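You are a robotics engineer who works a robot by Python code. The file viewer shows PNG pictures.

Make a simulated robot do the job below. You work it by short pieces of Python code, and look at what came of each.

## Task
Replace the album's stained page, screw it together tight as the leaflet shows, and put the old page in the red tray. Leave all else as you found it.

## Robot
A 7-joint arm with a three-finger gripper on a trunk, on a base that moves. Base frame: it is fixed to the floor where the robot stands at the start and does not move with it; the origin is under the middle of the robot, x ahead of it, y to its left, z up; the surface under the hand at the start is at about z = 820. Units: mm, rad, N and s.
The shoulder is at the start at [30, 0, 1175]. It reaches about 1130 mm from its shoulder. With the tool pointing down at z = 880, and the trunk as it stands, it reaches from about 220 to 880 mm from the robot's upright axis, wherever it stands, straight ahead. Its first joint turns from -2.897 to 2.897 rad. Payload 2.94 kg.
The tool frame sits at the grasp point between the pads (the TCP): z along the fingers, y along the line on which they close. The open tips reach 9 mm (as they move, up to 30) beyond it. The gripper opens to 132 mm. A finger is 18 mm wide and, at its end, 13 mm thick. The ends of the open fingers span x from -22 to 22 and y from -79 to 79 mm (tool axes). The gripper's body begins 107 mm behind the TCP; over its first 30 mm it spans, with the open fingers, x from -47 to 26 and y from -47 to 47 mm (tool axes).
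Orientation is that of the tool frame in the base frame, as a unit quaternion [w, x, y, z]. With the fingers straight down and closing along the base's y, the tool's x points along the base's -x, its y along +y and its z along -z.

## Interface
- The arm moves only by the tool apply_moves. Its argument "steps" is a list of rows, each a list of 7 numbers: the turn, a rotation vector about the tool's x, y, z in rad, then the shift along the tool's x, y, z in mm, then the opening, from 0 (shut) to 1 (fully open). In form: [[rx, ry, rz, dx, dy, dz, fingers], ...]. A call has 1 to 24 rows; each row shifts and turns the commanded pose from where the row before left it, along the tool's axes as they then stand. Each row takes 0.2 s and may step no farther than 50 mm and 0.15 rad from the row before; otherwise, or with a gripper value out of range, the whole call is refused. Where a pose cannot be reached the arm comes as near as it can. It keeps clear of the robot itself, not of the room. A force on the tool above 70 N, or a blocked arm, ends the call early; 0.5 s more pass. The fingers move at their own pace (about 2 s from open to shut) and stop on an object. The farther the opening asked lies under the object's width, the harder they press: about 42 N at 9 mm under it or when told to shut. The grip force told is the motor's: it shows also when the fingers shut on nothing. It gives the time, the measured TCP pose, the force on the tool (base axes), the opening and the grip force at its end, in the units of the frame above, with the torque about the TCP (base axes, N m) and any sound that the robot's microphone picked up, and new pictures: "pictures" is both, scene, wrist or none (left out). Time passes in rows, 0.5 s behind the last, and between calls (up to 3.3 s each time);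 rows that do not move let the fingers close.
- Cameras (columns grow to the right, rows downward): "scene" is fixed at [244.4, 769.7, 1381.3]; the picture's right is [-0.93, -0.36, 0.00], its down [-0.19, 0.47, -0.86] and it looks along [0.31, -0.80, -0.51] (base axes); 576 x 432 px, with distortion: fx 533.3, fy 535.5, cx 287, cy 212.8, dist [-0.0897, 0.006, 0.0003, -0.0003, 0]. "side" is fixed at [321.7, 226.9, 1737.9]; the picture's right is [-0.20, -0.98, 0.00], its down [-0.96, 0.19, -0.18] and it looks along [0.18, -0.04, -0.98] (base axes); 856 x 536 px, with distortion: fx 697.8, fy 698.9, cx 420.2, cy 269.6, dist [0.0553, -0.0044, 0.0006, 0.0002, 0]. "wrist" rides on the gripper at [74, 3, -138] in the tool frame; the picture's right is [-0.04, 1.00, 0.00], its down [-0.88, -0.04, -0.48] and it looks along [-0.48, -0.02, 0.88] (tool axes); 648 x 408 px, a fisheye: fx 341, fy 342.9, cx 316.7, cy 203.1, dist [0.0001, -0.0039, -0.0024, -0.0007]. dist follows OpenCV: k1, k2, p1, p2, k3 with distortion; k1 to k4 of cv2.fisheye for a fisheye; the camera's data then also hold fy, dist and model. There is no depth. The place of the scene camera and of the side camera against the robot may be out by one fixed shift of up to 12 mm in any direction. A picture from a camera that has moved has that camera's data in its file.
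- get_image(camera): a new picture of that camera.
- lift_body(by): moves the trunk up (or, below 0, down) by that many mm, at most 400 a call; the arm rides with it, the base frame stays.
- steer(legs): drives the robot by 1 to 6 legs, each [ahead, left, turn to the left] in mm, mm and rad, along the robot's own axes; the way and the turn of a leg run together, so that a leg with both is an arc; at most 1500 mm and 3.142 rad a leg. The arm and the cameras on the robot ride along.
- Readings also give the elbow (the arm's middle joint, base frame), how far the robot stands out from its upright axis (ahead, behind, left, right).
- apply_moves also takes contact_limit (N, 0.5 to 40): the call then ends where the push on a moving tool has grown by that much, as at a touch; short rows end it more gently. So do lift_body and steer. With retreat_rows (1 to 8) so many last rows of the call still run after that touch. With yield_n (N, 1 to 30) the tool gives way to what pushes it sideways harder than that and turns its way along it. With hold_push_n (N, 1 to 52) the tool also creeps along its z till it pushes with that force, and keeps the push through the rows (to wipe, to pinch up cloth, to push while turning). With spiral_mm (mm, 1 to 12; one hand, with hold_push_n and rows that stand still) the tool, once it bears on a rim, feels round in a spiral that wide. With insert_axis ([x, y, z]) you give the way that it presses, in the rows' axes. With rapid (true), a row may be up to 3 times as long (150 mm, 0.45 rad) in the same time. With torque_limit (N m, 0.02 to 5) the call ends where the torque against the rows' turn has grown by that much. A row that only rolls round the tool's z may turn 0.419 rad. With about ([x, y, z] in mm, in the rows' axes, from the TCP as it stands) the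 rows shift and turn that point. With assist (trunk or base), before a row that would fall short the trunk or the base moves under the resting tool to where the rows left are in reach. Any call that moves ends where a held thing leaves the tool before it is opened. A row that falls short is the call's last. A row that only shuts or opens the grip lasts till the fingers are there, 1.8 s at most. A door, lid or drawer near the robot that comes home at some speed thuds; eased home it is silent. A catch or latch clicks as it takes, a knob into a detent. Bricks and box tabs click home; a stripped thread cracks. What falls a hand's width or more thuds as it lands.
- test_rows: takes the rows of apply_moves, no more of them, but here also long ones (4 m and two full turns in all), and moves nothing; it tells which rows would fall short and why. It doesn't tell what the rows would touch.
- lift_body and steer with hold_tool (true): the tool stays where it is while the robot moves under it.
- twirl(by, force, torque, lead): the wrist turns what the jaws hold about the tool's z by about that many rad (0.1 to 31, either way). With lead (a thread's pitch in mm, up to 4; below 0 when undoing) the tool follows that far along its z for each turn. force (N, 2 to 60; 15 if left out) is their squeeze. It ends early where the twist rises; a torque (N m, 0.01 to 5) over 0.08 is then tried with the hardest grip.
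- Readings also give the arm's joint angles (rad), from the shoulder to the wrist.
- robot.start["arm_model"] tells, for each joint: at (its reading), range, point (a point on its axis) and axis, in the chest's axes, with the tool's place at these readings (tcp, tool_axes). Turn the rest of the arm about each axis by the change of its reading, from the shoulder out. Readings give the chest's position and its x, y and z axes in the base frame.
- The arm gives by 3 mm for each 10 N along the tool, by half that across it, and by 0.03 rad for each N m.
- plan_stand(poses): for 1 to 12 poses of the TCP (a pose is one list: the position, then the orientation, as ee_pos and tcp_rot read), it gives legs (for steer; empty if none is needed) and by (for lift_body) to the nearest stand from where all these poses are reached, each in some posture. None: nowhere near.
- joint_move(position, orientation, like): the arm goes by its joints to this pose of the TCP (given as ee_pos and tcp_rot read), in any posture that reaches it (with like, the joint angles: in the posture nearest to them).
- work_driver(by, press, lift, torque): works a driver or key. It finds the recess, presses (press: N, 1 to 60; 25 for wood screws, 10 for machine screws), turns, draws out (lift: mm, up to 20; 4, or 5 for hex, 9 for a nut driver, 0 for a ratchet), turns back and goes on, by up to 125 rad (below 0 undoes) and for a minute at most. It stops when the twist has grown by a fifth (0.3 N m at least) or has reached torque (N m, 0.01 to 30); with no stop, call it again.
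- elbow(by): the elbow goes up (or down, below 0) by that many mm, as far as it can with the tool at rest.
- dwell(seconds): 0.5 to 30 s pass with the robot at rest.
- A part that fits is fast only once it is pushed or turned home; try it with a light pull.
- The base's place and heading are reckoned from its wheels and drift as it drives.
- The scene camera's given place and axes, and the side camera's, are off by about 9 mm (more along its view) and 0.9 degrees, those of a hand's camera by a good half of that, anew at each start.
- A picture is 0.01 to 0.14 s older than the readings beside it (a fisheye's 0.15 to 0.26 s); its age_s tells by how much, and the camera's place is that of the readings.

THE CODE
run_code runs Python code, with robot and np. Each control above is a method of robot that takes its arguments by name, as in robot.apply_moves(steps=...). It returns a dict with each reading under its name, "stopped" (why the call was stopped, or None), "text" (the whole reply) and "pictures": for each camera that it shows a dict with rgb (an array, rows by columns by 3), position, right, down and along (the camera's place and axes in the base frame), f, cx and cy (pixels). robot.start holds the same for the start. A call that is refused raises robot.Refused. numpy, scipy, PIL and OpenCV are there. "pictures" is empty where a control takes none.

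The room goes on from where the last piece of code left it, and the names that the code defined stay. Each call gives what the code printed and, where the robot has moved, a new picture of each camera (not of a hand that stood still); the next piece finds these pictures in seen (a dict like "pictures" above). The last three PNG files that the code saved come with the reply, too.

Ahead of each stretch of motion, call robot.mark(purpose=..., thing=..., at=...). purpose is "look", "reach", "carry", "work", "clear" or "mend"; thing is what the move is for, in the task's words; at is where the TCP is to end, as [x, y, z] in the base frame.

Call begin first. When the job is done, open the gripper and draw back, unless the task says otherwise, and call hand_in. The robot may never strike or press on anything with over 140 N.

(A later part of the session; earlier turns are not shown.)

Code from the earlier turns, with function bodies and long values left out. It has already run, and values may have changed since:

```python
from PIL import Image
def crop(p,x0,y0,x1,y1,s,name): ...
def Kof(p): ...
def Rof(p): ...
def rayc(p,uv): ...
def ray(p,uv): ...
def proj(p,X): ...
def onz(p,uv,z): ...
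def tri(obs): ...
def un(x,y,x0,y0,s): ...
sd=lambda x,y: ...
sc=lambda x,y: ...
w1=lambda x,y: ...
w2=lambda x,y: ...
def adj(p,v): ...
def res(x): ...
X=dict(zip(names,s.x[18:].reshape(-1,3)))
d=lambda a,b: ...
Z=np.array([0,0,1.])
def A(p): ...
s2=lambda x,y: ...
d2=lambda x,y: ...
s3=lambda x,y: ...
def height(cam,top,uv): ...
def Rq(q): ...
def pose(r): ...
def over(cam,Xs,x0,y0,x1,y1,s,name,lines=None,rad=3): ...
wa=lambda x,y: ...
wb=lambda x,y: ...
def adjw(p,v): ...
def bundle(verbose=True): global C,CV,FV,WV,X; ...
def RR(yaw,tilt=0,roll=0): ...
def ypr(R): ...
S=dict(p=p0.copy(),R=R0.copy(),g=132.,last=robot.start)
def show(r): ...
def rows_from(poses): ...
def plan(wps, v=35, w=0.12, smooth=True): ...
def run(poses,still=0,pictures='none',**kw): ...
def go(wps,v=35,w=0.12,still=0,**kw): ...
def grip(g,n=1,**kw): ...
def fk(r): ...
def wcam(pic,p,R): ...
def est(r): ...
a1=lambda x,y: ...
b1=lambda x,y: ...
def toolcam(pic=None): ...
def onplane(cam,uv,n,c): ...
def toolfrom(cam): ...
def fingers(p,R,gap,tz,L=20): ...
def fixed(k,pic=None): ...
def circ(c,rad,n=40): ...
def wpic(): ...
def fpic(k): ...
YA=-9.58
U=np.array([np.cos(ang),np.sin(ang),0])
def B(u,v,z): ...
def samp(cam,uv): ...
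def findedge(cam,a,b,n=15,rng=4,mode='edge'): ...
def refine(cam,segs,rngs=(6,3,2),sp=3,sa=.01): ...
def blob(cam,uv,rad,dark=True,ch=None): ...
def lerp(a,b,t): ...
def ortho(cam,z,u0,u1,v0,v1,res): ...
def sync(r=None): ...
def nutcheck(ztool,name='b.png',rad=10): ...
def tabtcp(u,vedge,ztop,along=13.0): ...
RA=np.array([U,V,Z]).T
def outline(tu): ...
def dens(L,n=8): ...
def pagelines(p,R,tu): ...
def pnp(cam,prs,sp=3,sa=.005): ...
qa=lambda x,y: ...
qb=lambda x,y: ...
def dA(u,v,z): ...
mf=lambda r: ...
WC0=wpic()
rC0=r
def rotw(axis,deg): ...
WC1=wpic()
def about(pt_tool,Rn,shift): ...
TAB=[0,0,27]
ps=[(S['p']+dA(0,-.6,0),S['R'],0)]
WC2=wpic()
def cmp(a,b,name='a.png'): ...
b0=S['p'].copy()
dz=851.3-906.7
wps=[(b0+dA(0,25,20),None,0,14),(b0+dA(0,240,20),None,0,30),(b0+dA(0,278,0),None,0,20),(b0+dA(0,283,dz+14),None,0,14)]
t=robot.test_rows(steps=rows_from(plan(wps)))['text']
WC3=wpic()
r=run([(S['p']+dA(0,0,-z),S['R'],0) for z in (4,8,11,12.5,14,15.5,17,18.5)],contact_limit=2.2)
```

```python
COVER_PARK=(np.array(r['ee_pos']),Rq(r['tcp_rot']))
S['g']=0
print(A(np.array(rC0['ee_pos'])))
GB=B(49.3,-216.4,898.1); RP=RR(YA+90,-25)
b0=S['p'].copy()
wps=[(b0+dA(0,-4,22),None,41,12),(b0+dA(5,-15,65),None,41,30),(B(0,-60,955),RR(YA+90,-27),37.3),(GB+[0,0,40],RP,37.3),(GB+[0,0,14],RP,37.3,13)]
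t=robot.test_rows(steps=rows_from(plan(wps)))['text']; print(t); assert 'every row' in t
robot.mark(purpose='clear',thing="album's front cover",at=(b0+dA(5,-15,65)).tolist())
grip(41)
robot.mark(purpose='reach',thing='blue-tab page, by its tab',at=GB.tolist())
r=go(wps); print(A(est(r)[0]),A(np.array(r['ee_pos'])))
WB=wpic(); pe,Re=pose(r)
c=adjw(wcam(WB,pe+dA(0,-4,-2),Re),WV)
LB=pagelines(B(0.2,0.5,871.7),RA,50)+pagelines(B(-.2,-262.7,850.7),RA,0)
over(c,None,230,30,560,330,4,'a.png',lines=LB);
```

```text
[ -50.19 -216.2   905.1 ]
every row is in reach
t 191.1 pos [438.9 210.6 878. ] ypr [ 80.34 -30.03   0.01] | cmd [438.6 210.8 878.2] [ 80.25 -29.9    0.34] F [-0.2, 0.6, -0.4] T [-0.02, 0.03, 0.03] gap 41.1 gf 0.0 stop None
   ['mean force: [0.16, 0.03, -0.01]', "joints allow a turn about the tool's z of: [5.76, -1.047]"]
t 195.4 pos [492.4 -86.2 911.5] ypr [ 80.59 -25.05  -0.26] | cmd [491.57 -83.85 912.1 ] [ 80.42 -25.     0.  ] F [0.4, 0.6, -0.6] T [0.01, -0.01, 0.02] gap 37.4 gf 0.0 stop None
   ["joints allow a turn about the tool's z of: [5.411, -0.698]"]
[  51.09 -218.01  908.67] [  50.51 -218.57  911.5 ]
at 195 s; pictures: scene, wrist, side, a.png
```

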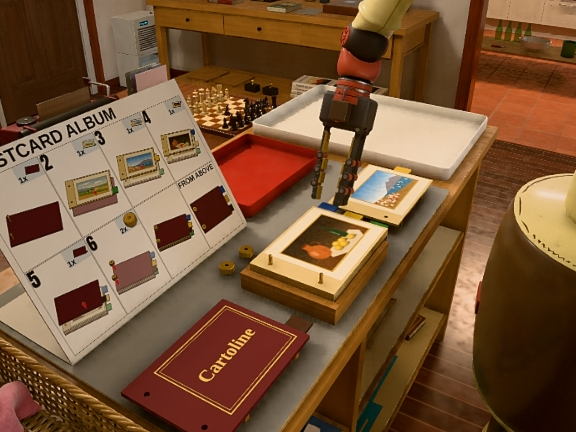

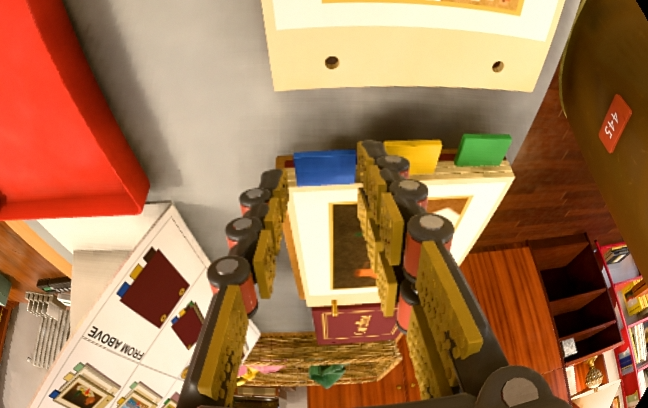

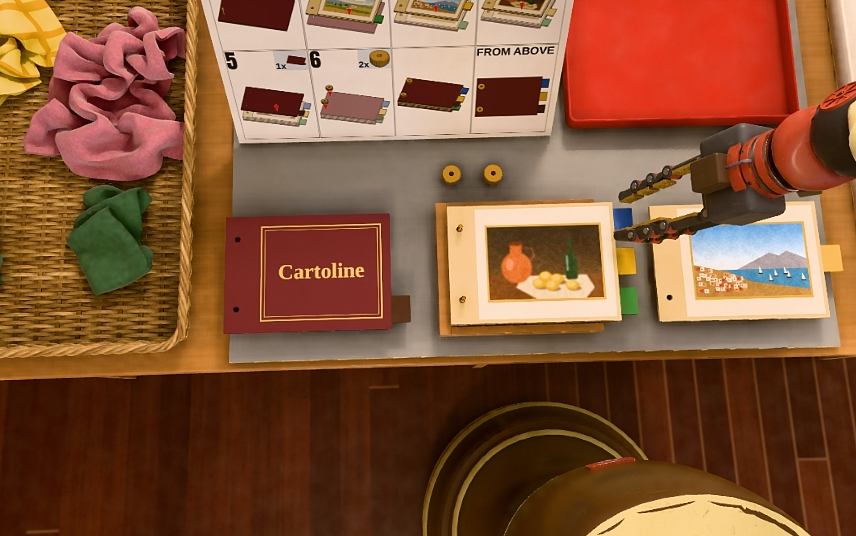

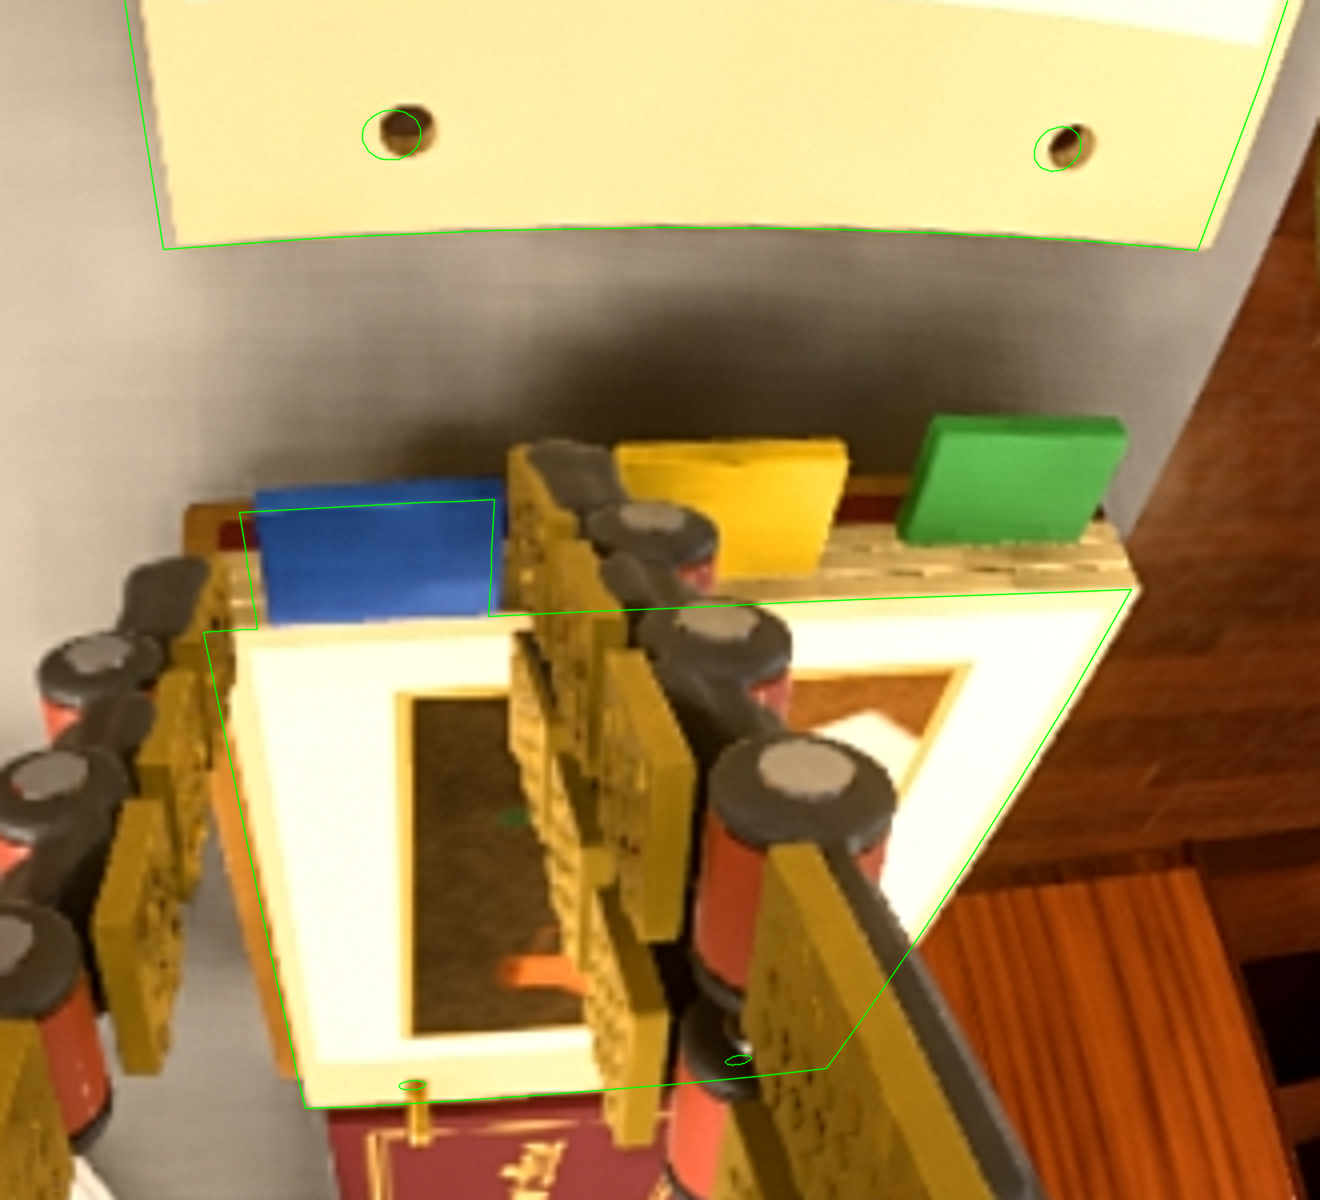

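```python
q=lambda x,y:un(x,y,230,30,4)
cB=pnp(c,[(X['hF'],q(408,130)),(X['hN'],q(1072,146)),(B(-75.2,-247.5,850.7),q(1211,248)),(B(74.8,-248,850.7),q(176,249)),(B(-74.8,-194.5,871.7),q(1141,586)),(B(75.2,15.5,871.7),q(308,1110)),(B(45.2,.7,871.7),q(417,1085))])
aB,bB=toolfrom(cB); print(A(aB),ypr(bB))
print(A(onz(cB,[q(255,510),q(270,624),q(500,612),q(507,497)],871.7)),A(onz(cB,[q(849,461),q(816,572),q(615,462)],866.7)))
over(cB,None,270,130,450,230,7,'a.png',lines=LB+pagelines(B(0.2,0.5,866.7),RA,0));
```

```text
pnp [ 3.26  0.25 -1.33  0.18  0.39  0.13] res [-0.2 -0.1  0.   0.4 -0.6  0.1 -0.1 -1.2  0.4  0.2  0.4 -0.2  0.2  0.2]
[  52.75 -221.62  908.42] [ 80.72 -25.16  -0.68]
[[  66.93 -219.44  871.7 ]
 [  66.99 -195.69  871.7 ]
 [  33.5  -195.44  871.7 ]
 [  33.6  -219.24  871.7 ]] [[ -16.03 -218.88  866.7 ]
 [ -16.35 -195.18  866.7 ]
 [  18.22 -219.96  866.7 ]]
at 195 s; pictures: a.png
```

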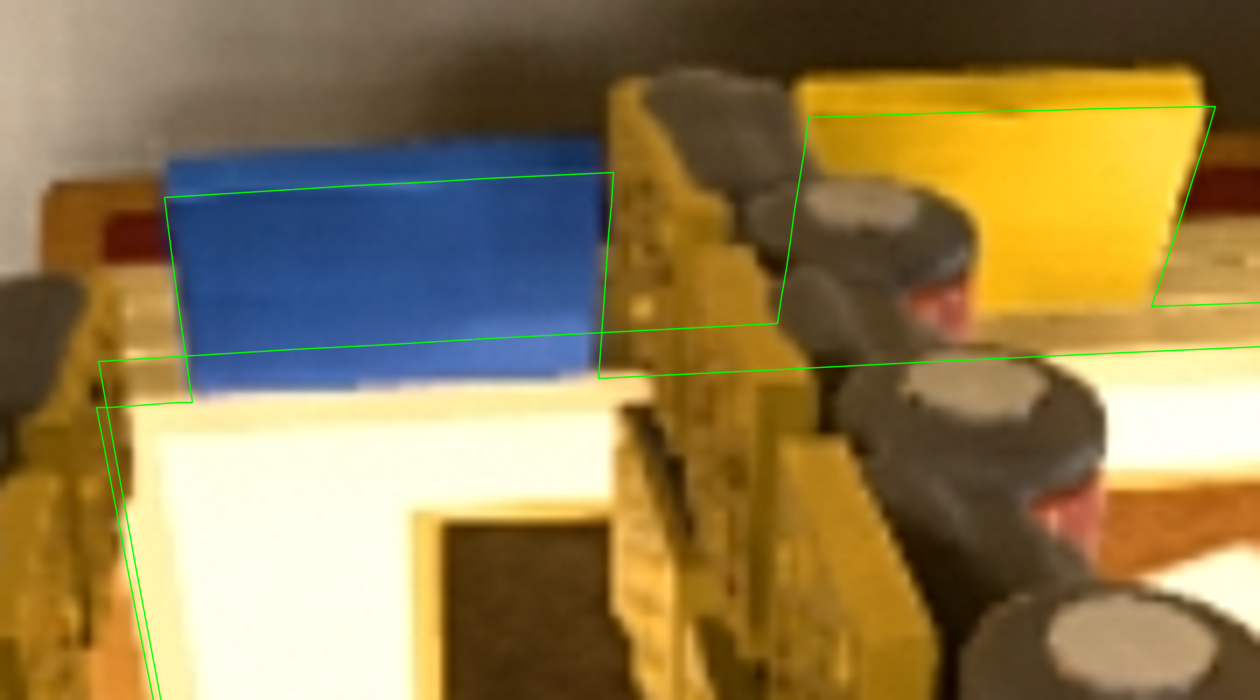

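```python
b0=S['p'].copy(); Rn=rotw(Z,-.2)@S['R']; e0=np.array(r['ee_pos'])
r=run([(b0+dA(-2,0,z),Rn,37.3) for z in (0,-3,-7,-10,-11.5,-12.5)],still=2,contact_limit=3)
print(A(np.array(r['ee_pos']))-A(e0))
WB1=wpic()
def cmp2(a,b,name='a.png'): Image.fromarray(np.hstack([a['rgb'][130:240,250:410],b['rgb'][130:240,250:410]])).resize((1600,550),Image.LANCZOS).save(name)
cmp2(WC0,WB1)
```

```text
t 197.2 pos [490.  -83.6 898. ] ypr [ 80.11 -25.04  -0.37] | cmd [489.6  -83.52 899.6 ] [ 80.22 -25.     0.  ] F [0.3, -0.2, 0.8] T [0.01, 0.02, -0.01] gap 37.4 gf 0.2 stop None
   ['mean force: [0.19, -0.06, -0.01]', "joints allow a turn about the tool's z of: [5.411, -0.698]"]
[ -2.8    2.16 -13.5 ]
at 197 s; pictures: scene, wrist, side, a.png
```

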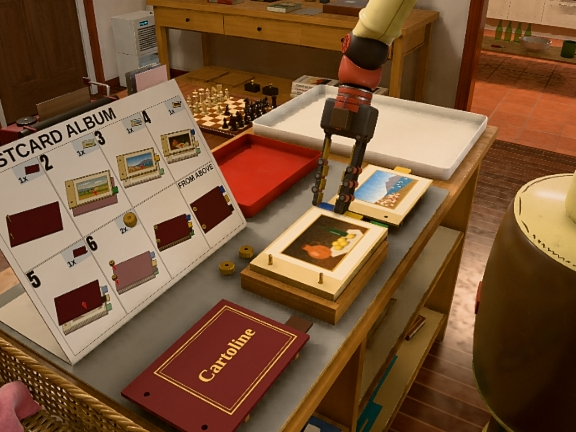

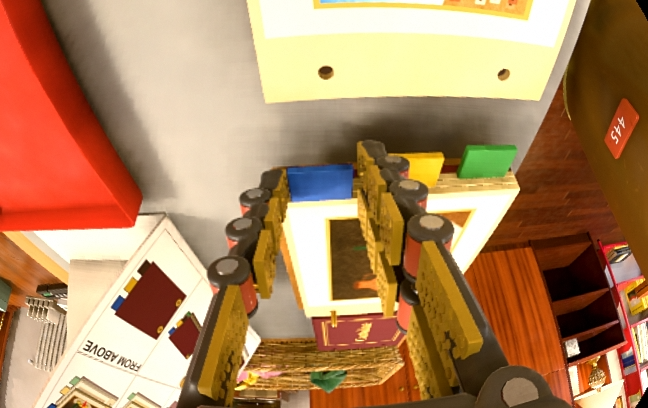

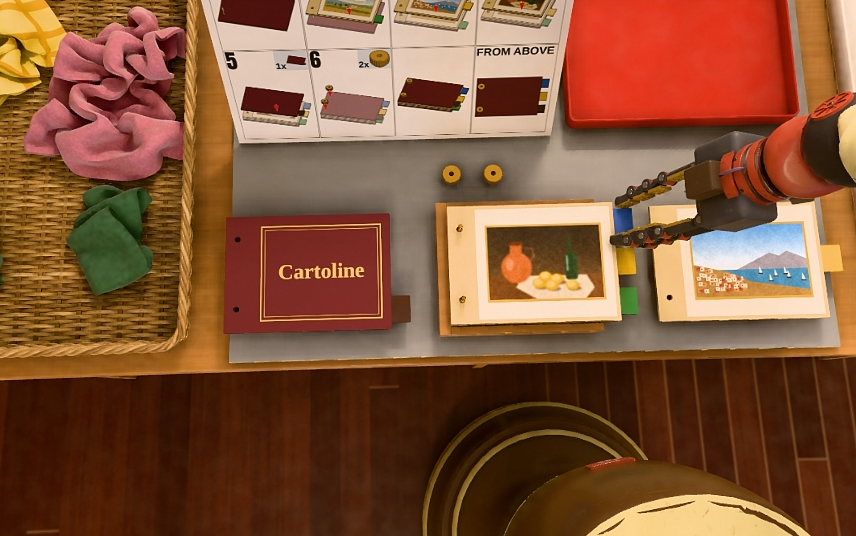

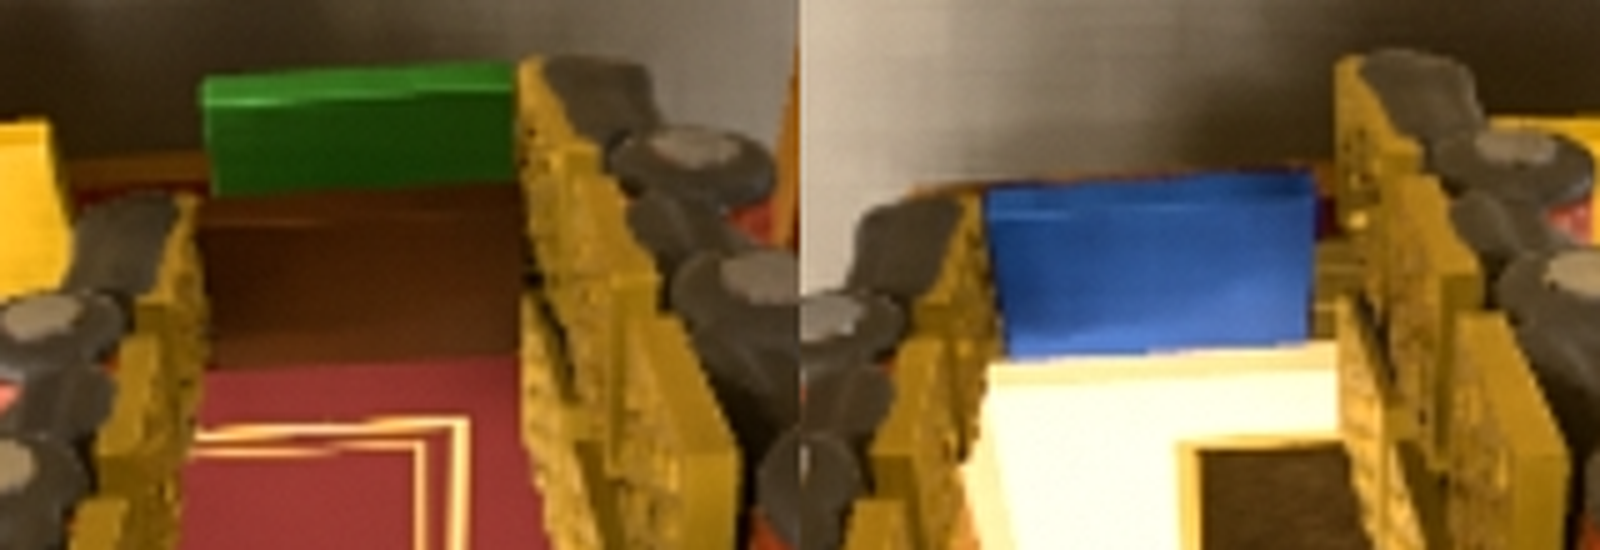

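```python
Rn=rotw(Z,.15)@S['R']; tgt=S['p']+dA(.9,0,-1.2)
r=run([(tgt,Rn,37.3),(tgt,Rn,0)],still=3)
WB0=wpic(); rB0=r; cmp2(WC0,WB0)
```

```text
t 199.1 pos [492.6 -84.2 897.3] ypr [ 80.62 -25.04  -0.42] | cmd [490.49 -83.67 898.4 ] [ 80.37 -25.    -0.  ] F [-0.3, -1.0, 1.4] T [-0.02, -0.03, 0.03] gap 33.7 gf 42.1 stop None
   ['mean force: [0.14, -0.15, 0.64]', "joints allow a turn about the tool's z of: [5.411, -0.698]"]
at 199 s; pictures: scene, wrist, side, a.png
```

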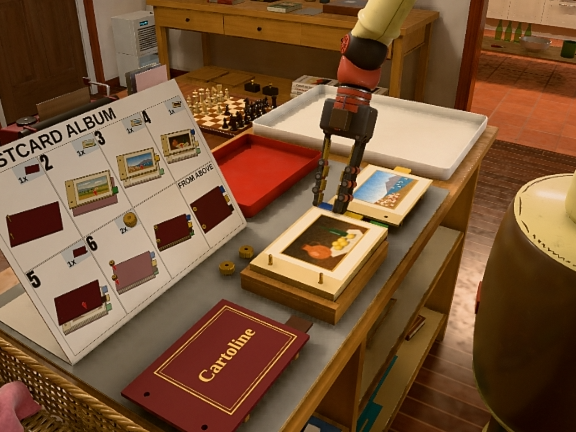

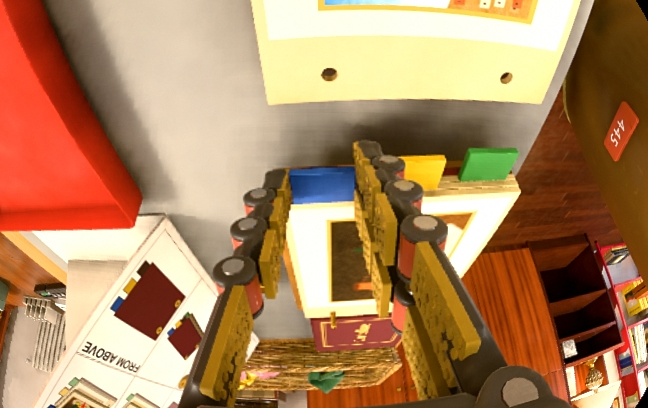

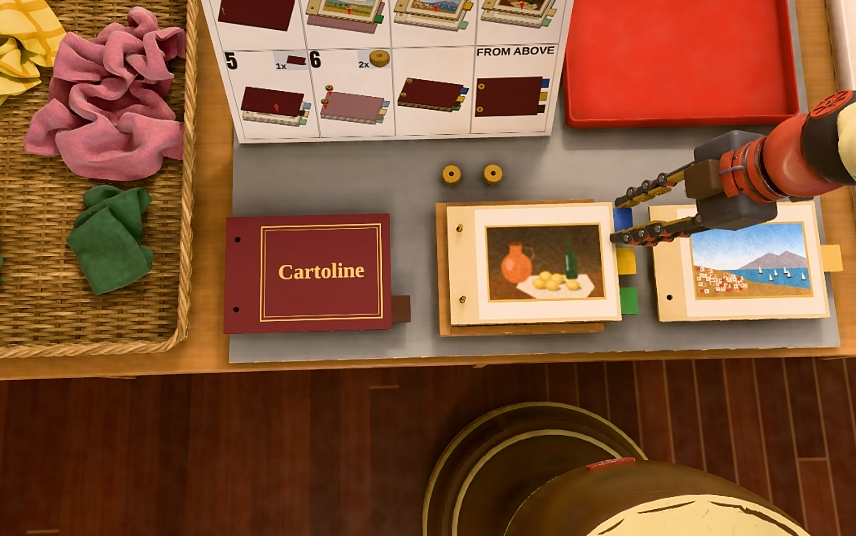

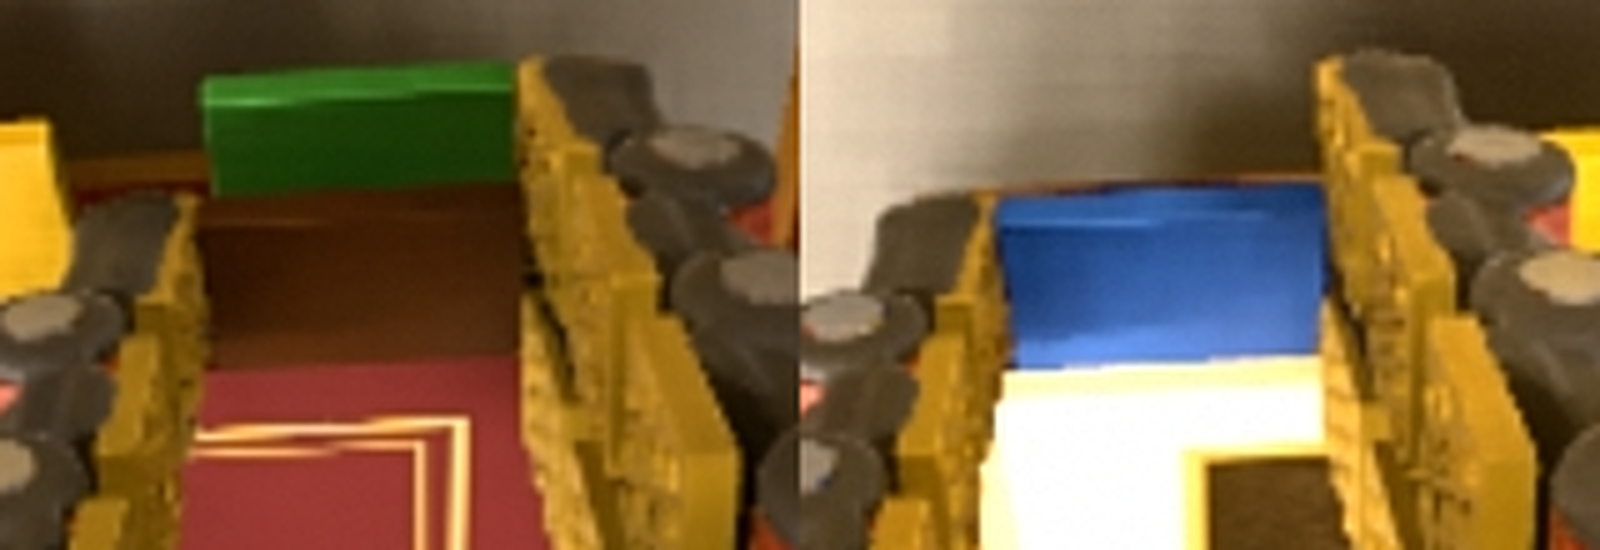

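```python
def liftrows(h,step=3.5,pitch=.7,dv=-.3,du=0):
    ps=[];n=int(np.ceil(h/step))
    for i in range(1,n+1):
        f=min(1,i/3); Rn=rotw(U,pitch*f)@S['R']; ps.append((about(TAB,Rn,dA(du*i/n,dv*i/n,h*i/n)),Rn,0))
    return ps
robot.mark(purpose='carry',thing='blue-tab page',at=(S['p']+[0,0,32]).tolist())
r=run(liftrows(32),still=2,contact_limit=4)
def cmp(a,b,name='a.png'): Image.fromarray(np.hstack([a['rgb'][130:350,120:540],b['rgb'][130:350,120:540]])).resize((1680,440),Image.LANCZOS).save(name)
WB2=wpic(); cmp(WB0,WB2)
over(fpic('scene'),None,230,170,420,330,6,'c.png',lines=pagelines(B(0.2,0.6,871.7+31),RA,50));
```

```text
t 201.8 pos [491.1 -84.3 930. ] ypr [ 80.59 -25.72  -0.32] | cmd [490.39 -84.26 930.26] [ 80.37 -25.7   -0.  ] F [0.1, 0.3, -1.0] T [-0.16, -0.04, -0.01] gap 33.7 gf 41.8 stop None
   ['mean force: [-0.3, -0.19, -1.48]', "joints allow a turn about the tool's z of: [5.411, -0.698]"]
at 202 s; pictures: scene, wrist, side, a.png, c.png
```

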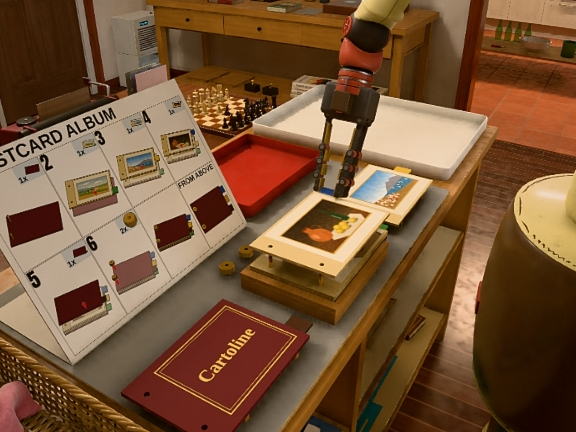

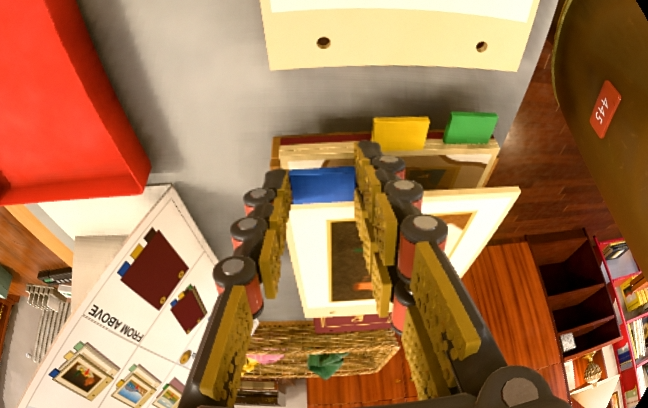

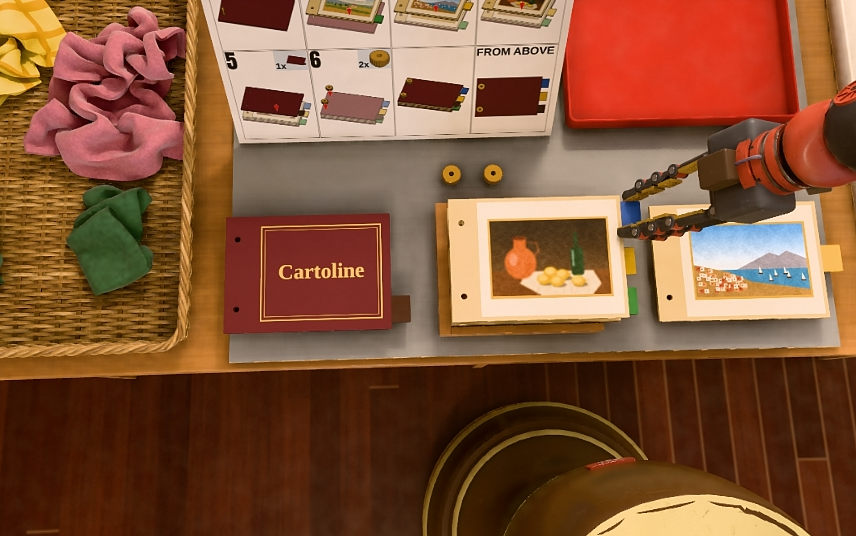

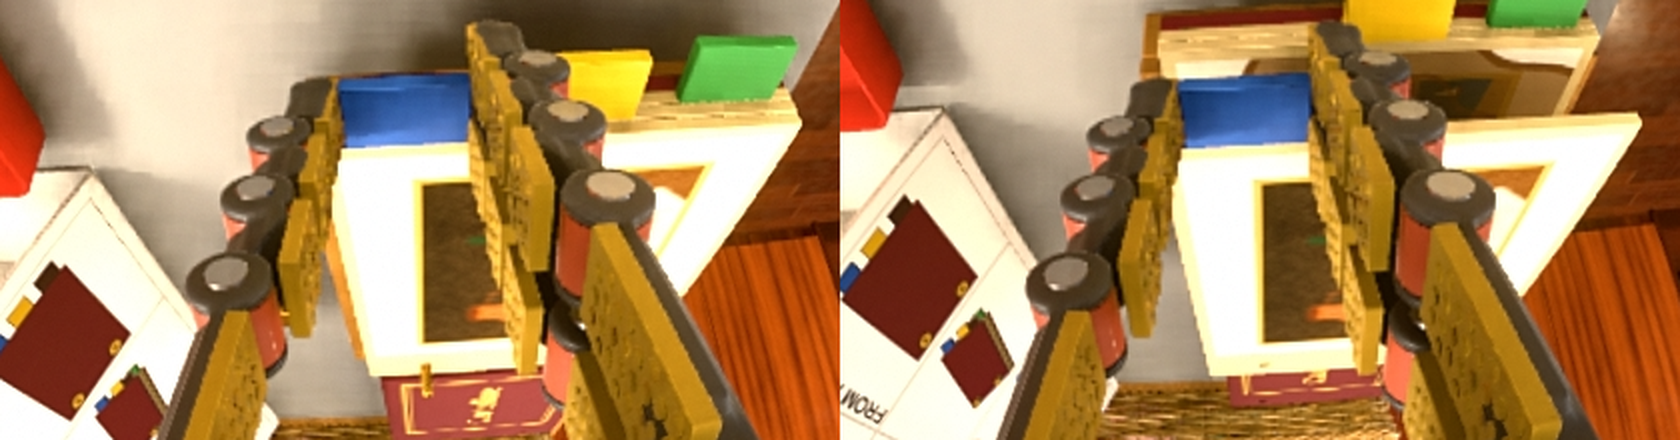

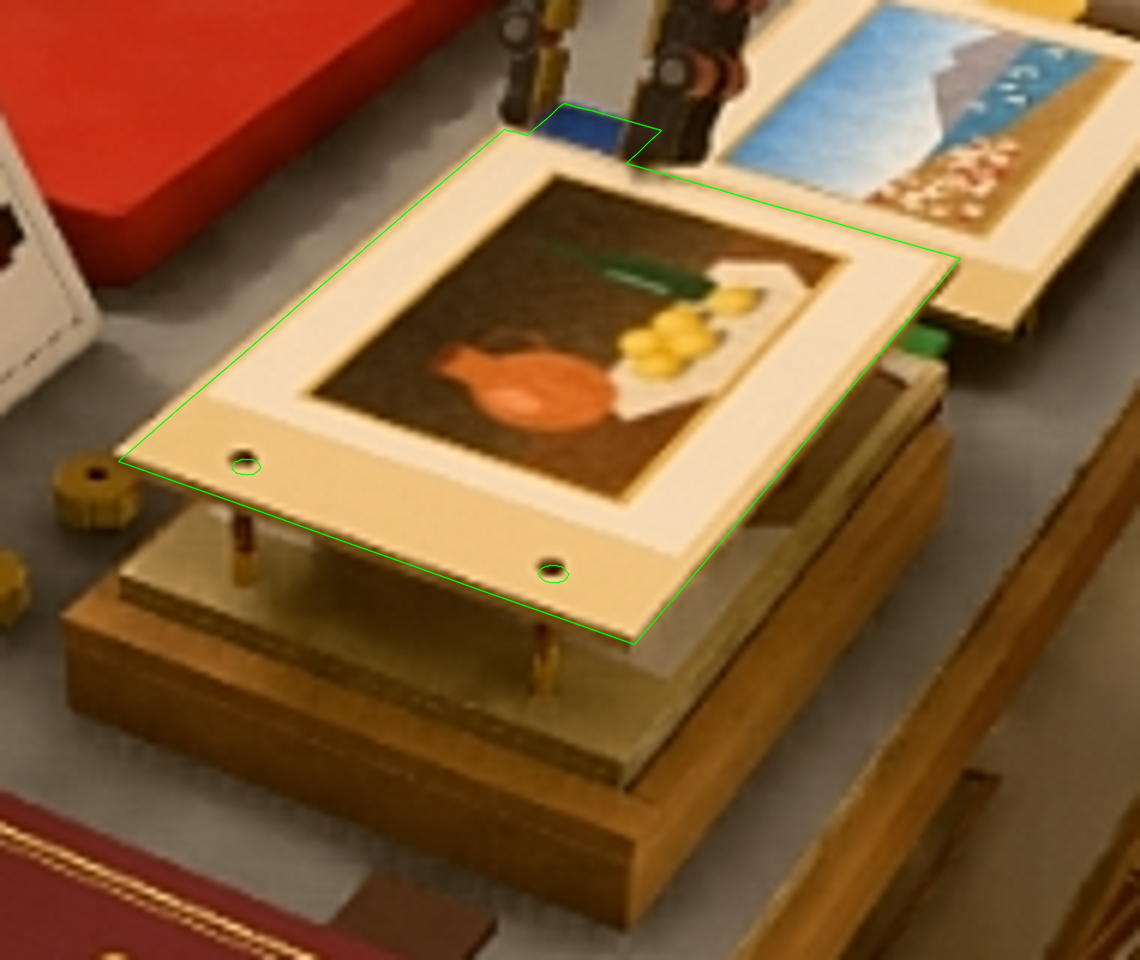

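```python
REF_B=dict(side=fpic('side'),scene=fpic('scene'),wrist=WB2,r=r)
b0=S['p'].copy(); dz=856.3-903.2; Rn=rotw(U,-.4)@S['R']
wps=[(b0+dA(0,25,20),None,0,14),(b0+dA(0,240,20),Rn,0,30),(b0+dA(0,277,0),None,0,20),(b0+dA(0,281,dz+7),None,0,14)]
t=robot.test_rows(steps=rows_from(plan(wps)))['text']; print(t); assert 'every row' in t
robot.mark(purpose='carry',thing='blue-tab page',at=(b0+dA(0,281,dz)).tolist())
r=go(wps)
r=run([(S['p']+dA(0,0,-z),S['R'],0) for z in (2.5,4.5,6,7.5,9,10.5,12)],contact_limit=2.2)
cmp(WB2,wpic())
over(fpic('scene'),None,100,180,420,432,4,'c.png',lines=pagelines(B(1,283,856.3),RA,50));
```

```text
every row is in reach
t 206.3 pos [537.  193.6 889.1] ypr [ 80.5  -25.23  -0.3 ] | cmd [537.15 192.82 890.36] [ 80.37 -25.3   -0.  ] F [0.7, 0.4, -1.7] T [-0.14, -0.05, -0.02] gap 33.7 gf 41.9 stop None
   ["joints allow a turn about the tool's z of: [5.236, -1.222]"]
t 207.6 pos [536.8 192.4 884.4] ypr [ 80.52 -25.3   -0.38] | cmd [536.8 192.4 884.4] [ 80.52 -25.3   -0.38] F [-0.3, 0.9, 0.3] T [-0.13, -0.03, -0.01] gap 33.7 gf 41.9 stop stopped in row 4: the force on the tool changed by as much as was asked; the commanded pose now lies on the row's line, as far along as the tool got
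   ["joints allow a turn about the tool's z of: [5.236, -1.222]", "stopped in row 4: the force on the tool changed by as much as was asked; the commanded pose now lies on the row's line, as far along as the tool got"]
at 208 s; pictures: scene, wrist, side, a.png, c.png
```

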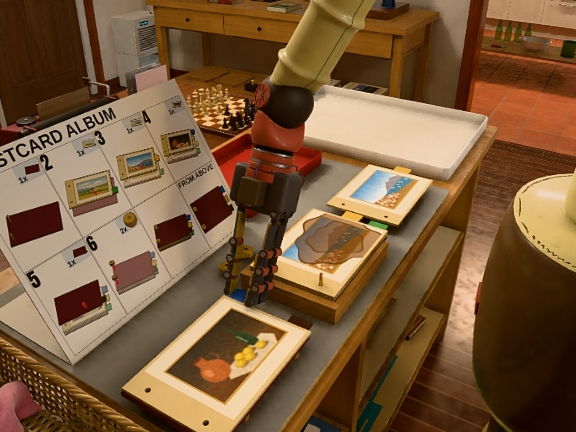

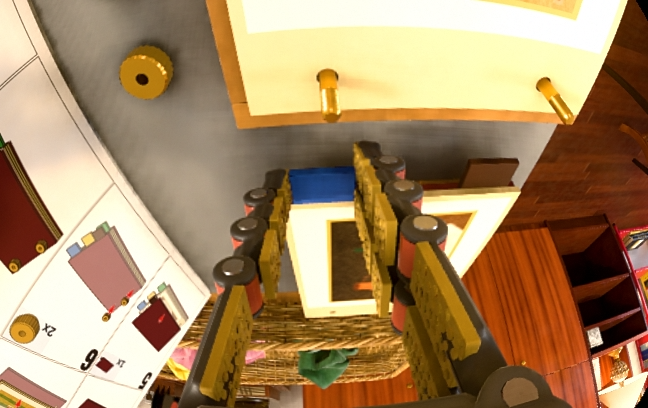

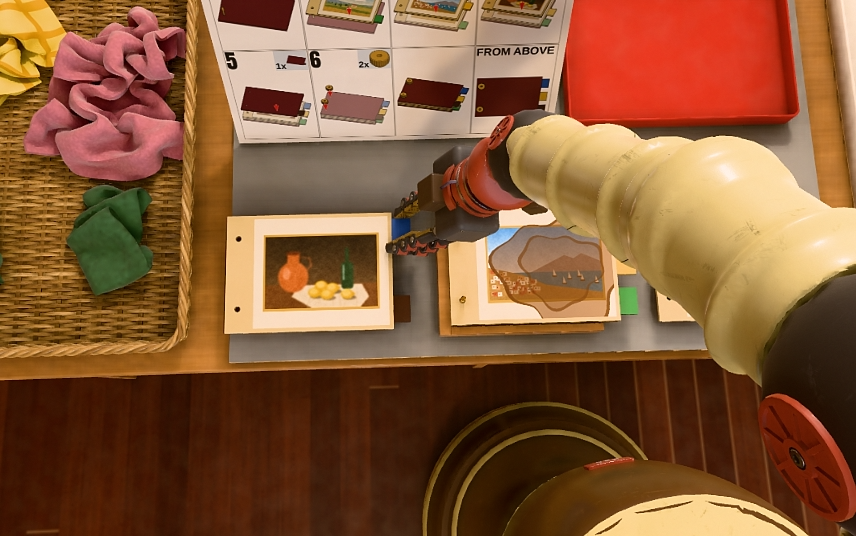

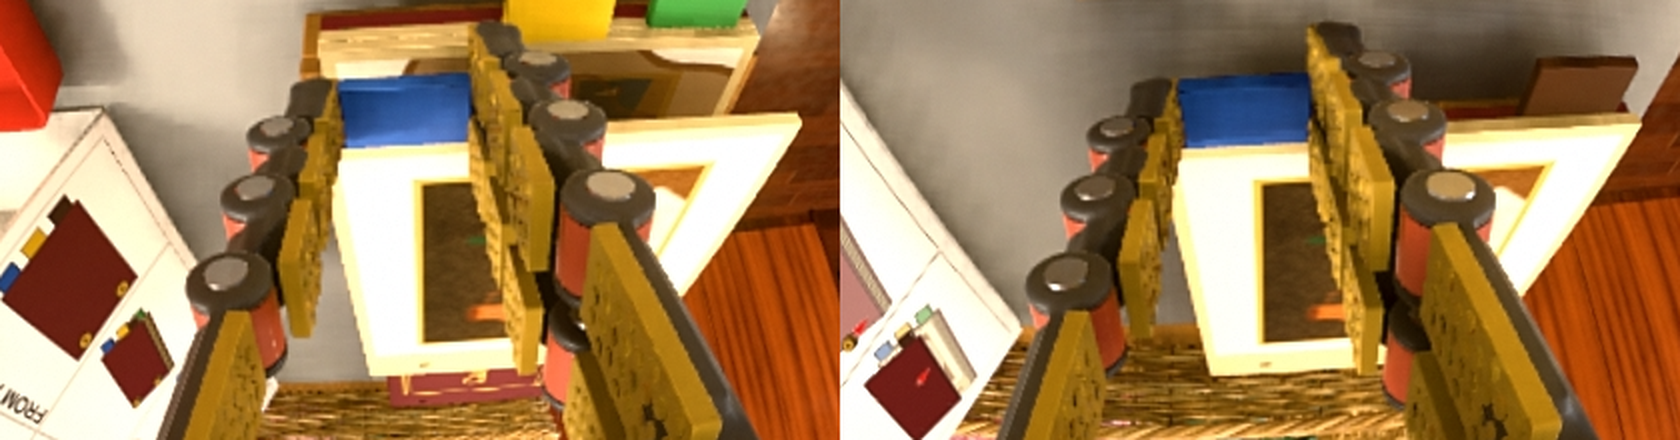

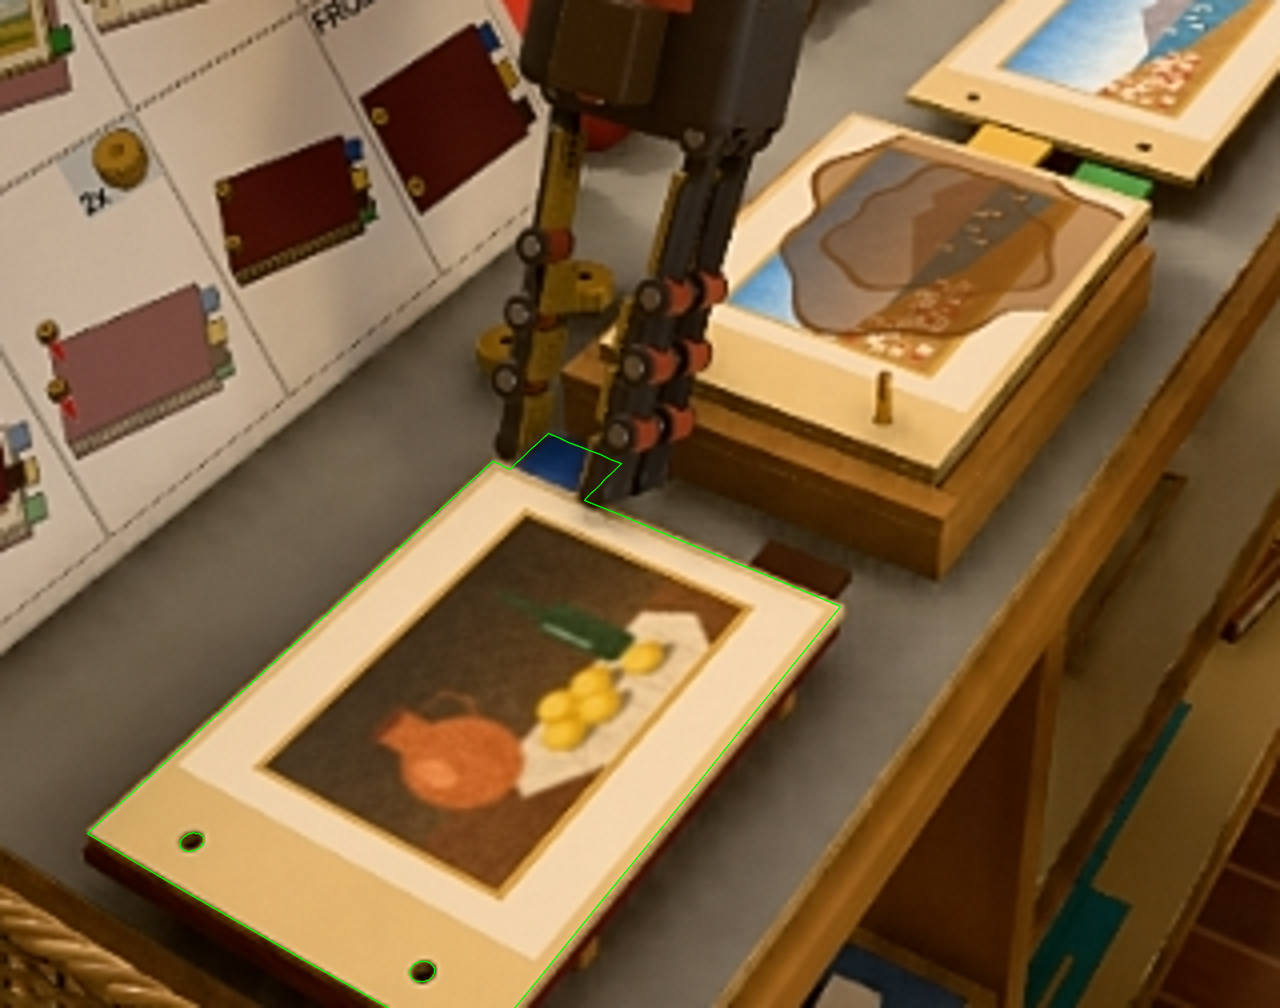

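```python
BLUE_PARK=pose(r); S['g']=0
GY=B(0,-216.4,892.5); b0=S['p'].copy()
wps=[(b0+dA(0,-4,22),None,40,12),(b0+dA(-3,-15,60),None,40,30),(B(35,-60,955),RP,37),(GY+[0,0,40],RP,37),(GY+[0,0,14.5],RP,37,13)]
t=robot.test_rows(steps=rows_from(plan(wps)))['text']; print(t); assert 'every row' in t
robot.mark(purpose='clear',thing='blue-tab page',at=(b0+dA(-3,-15,60)).tolist())
grip(41)
robot.mark(purpose='reach',thing='stained page, by its tab',at=GY.tolist())
r=go(wps); print(A(est(r)[0]),A(np.array(r['ee_pos'])))
WY=wpic(); pe,Re=pose(r)
c=adjw(wcam(WY,pe+dA(1,-3.5,-2.5),Re),WV)
LY=pagelines(B(0.5,0.5,866.7),RA,0)+pagelines(B(-.2,-262.7,850.7),RA,0)
over(c,None,160,30,490,330,4,'a.png',lines=LY);
crop(fpic('side'),550,0,820,140,5,'b.png'); crop(fpic('scene'),200,120,340,230,8,'c.png')
```

```text
every row is in reach
t 208.4 pos [536.9 192.9 884.7] ypr [ 80.54 -25.21  -0.45] | cmd [536.8 192.4 884.4] [ 80.52 -25.3   -0.38] F [-0.1, -0.3, -0.1] T [0.0, -0.01, 0.02] gap 40.8 gf 0.1 stop None
   ['mean force: [-0.04, -0.04, -0.23]', "joints allow a turn about the tool's z of: [5.236, -1.222]"]
t 212.6 pos [444.2 -76.1 906.3] ypr [ 80.52 -25.08   0.05] | cmd [442.96 -75.65 907.  ] [ 80.42 -25.     0.  ] F [0.6, 0.6, 0.3] T [0.01, -0.02, 0.01] gap 37.3 gf 0.1 stop None
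   ["joints allow a turn about the tool's z of: [5.585, -0.698]"]
[   1.87 -216.03  905.17] [   1.3  -216.64  906.3 ]
at 213 s; pictures: scene, wrist, side, a.png, b.png, c.png
```

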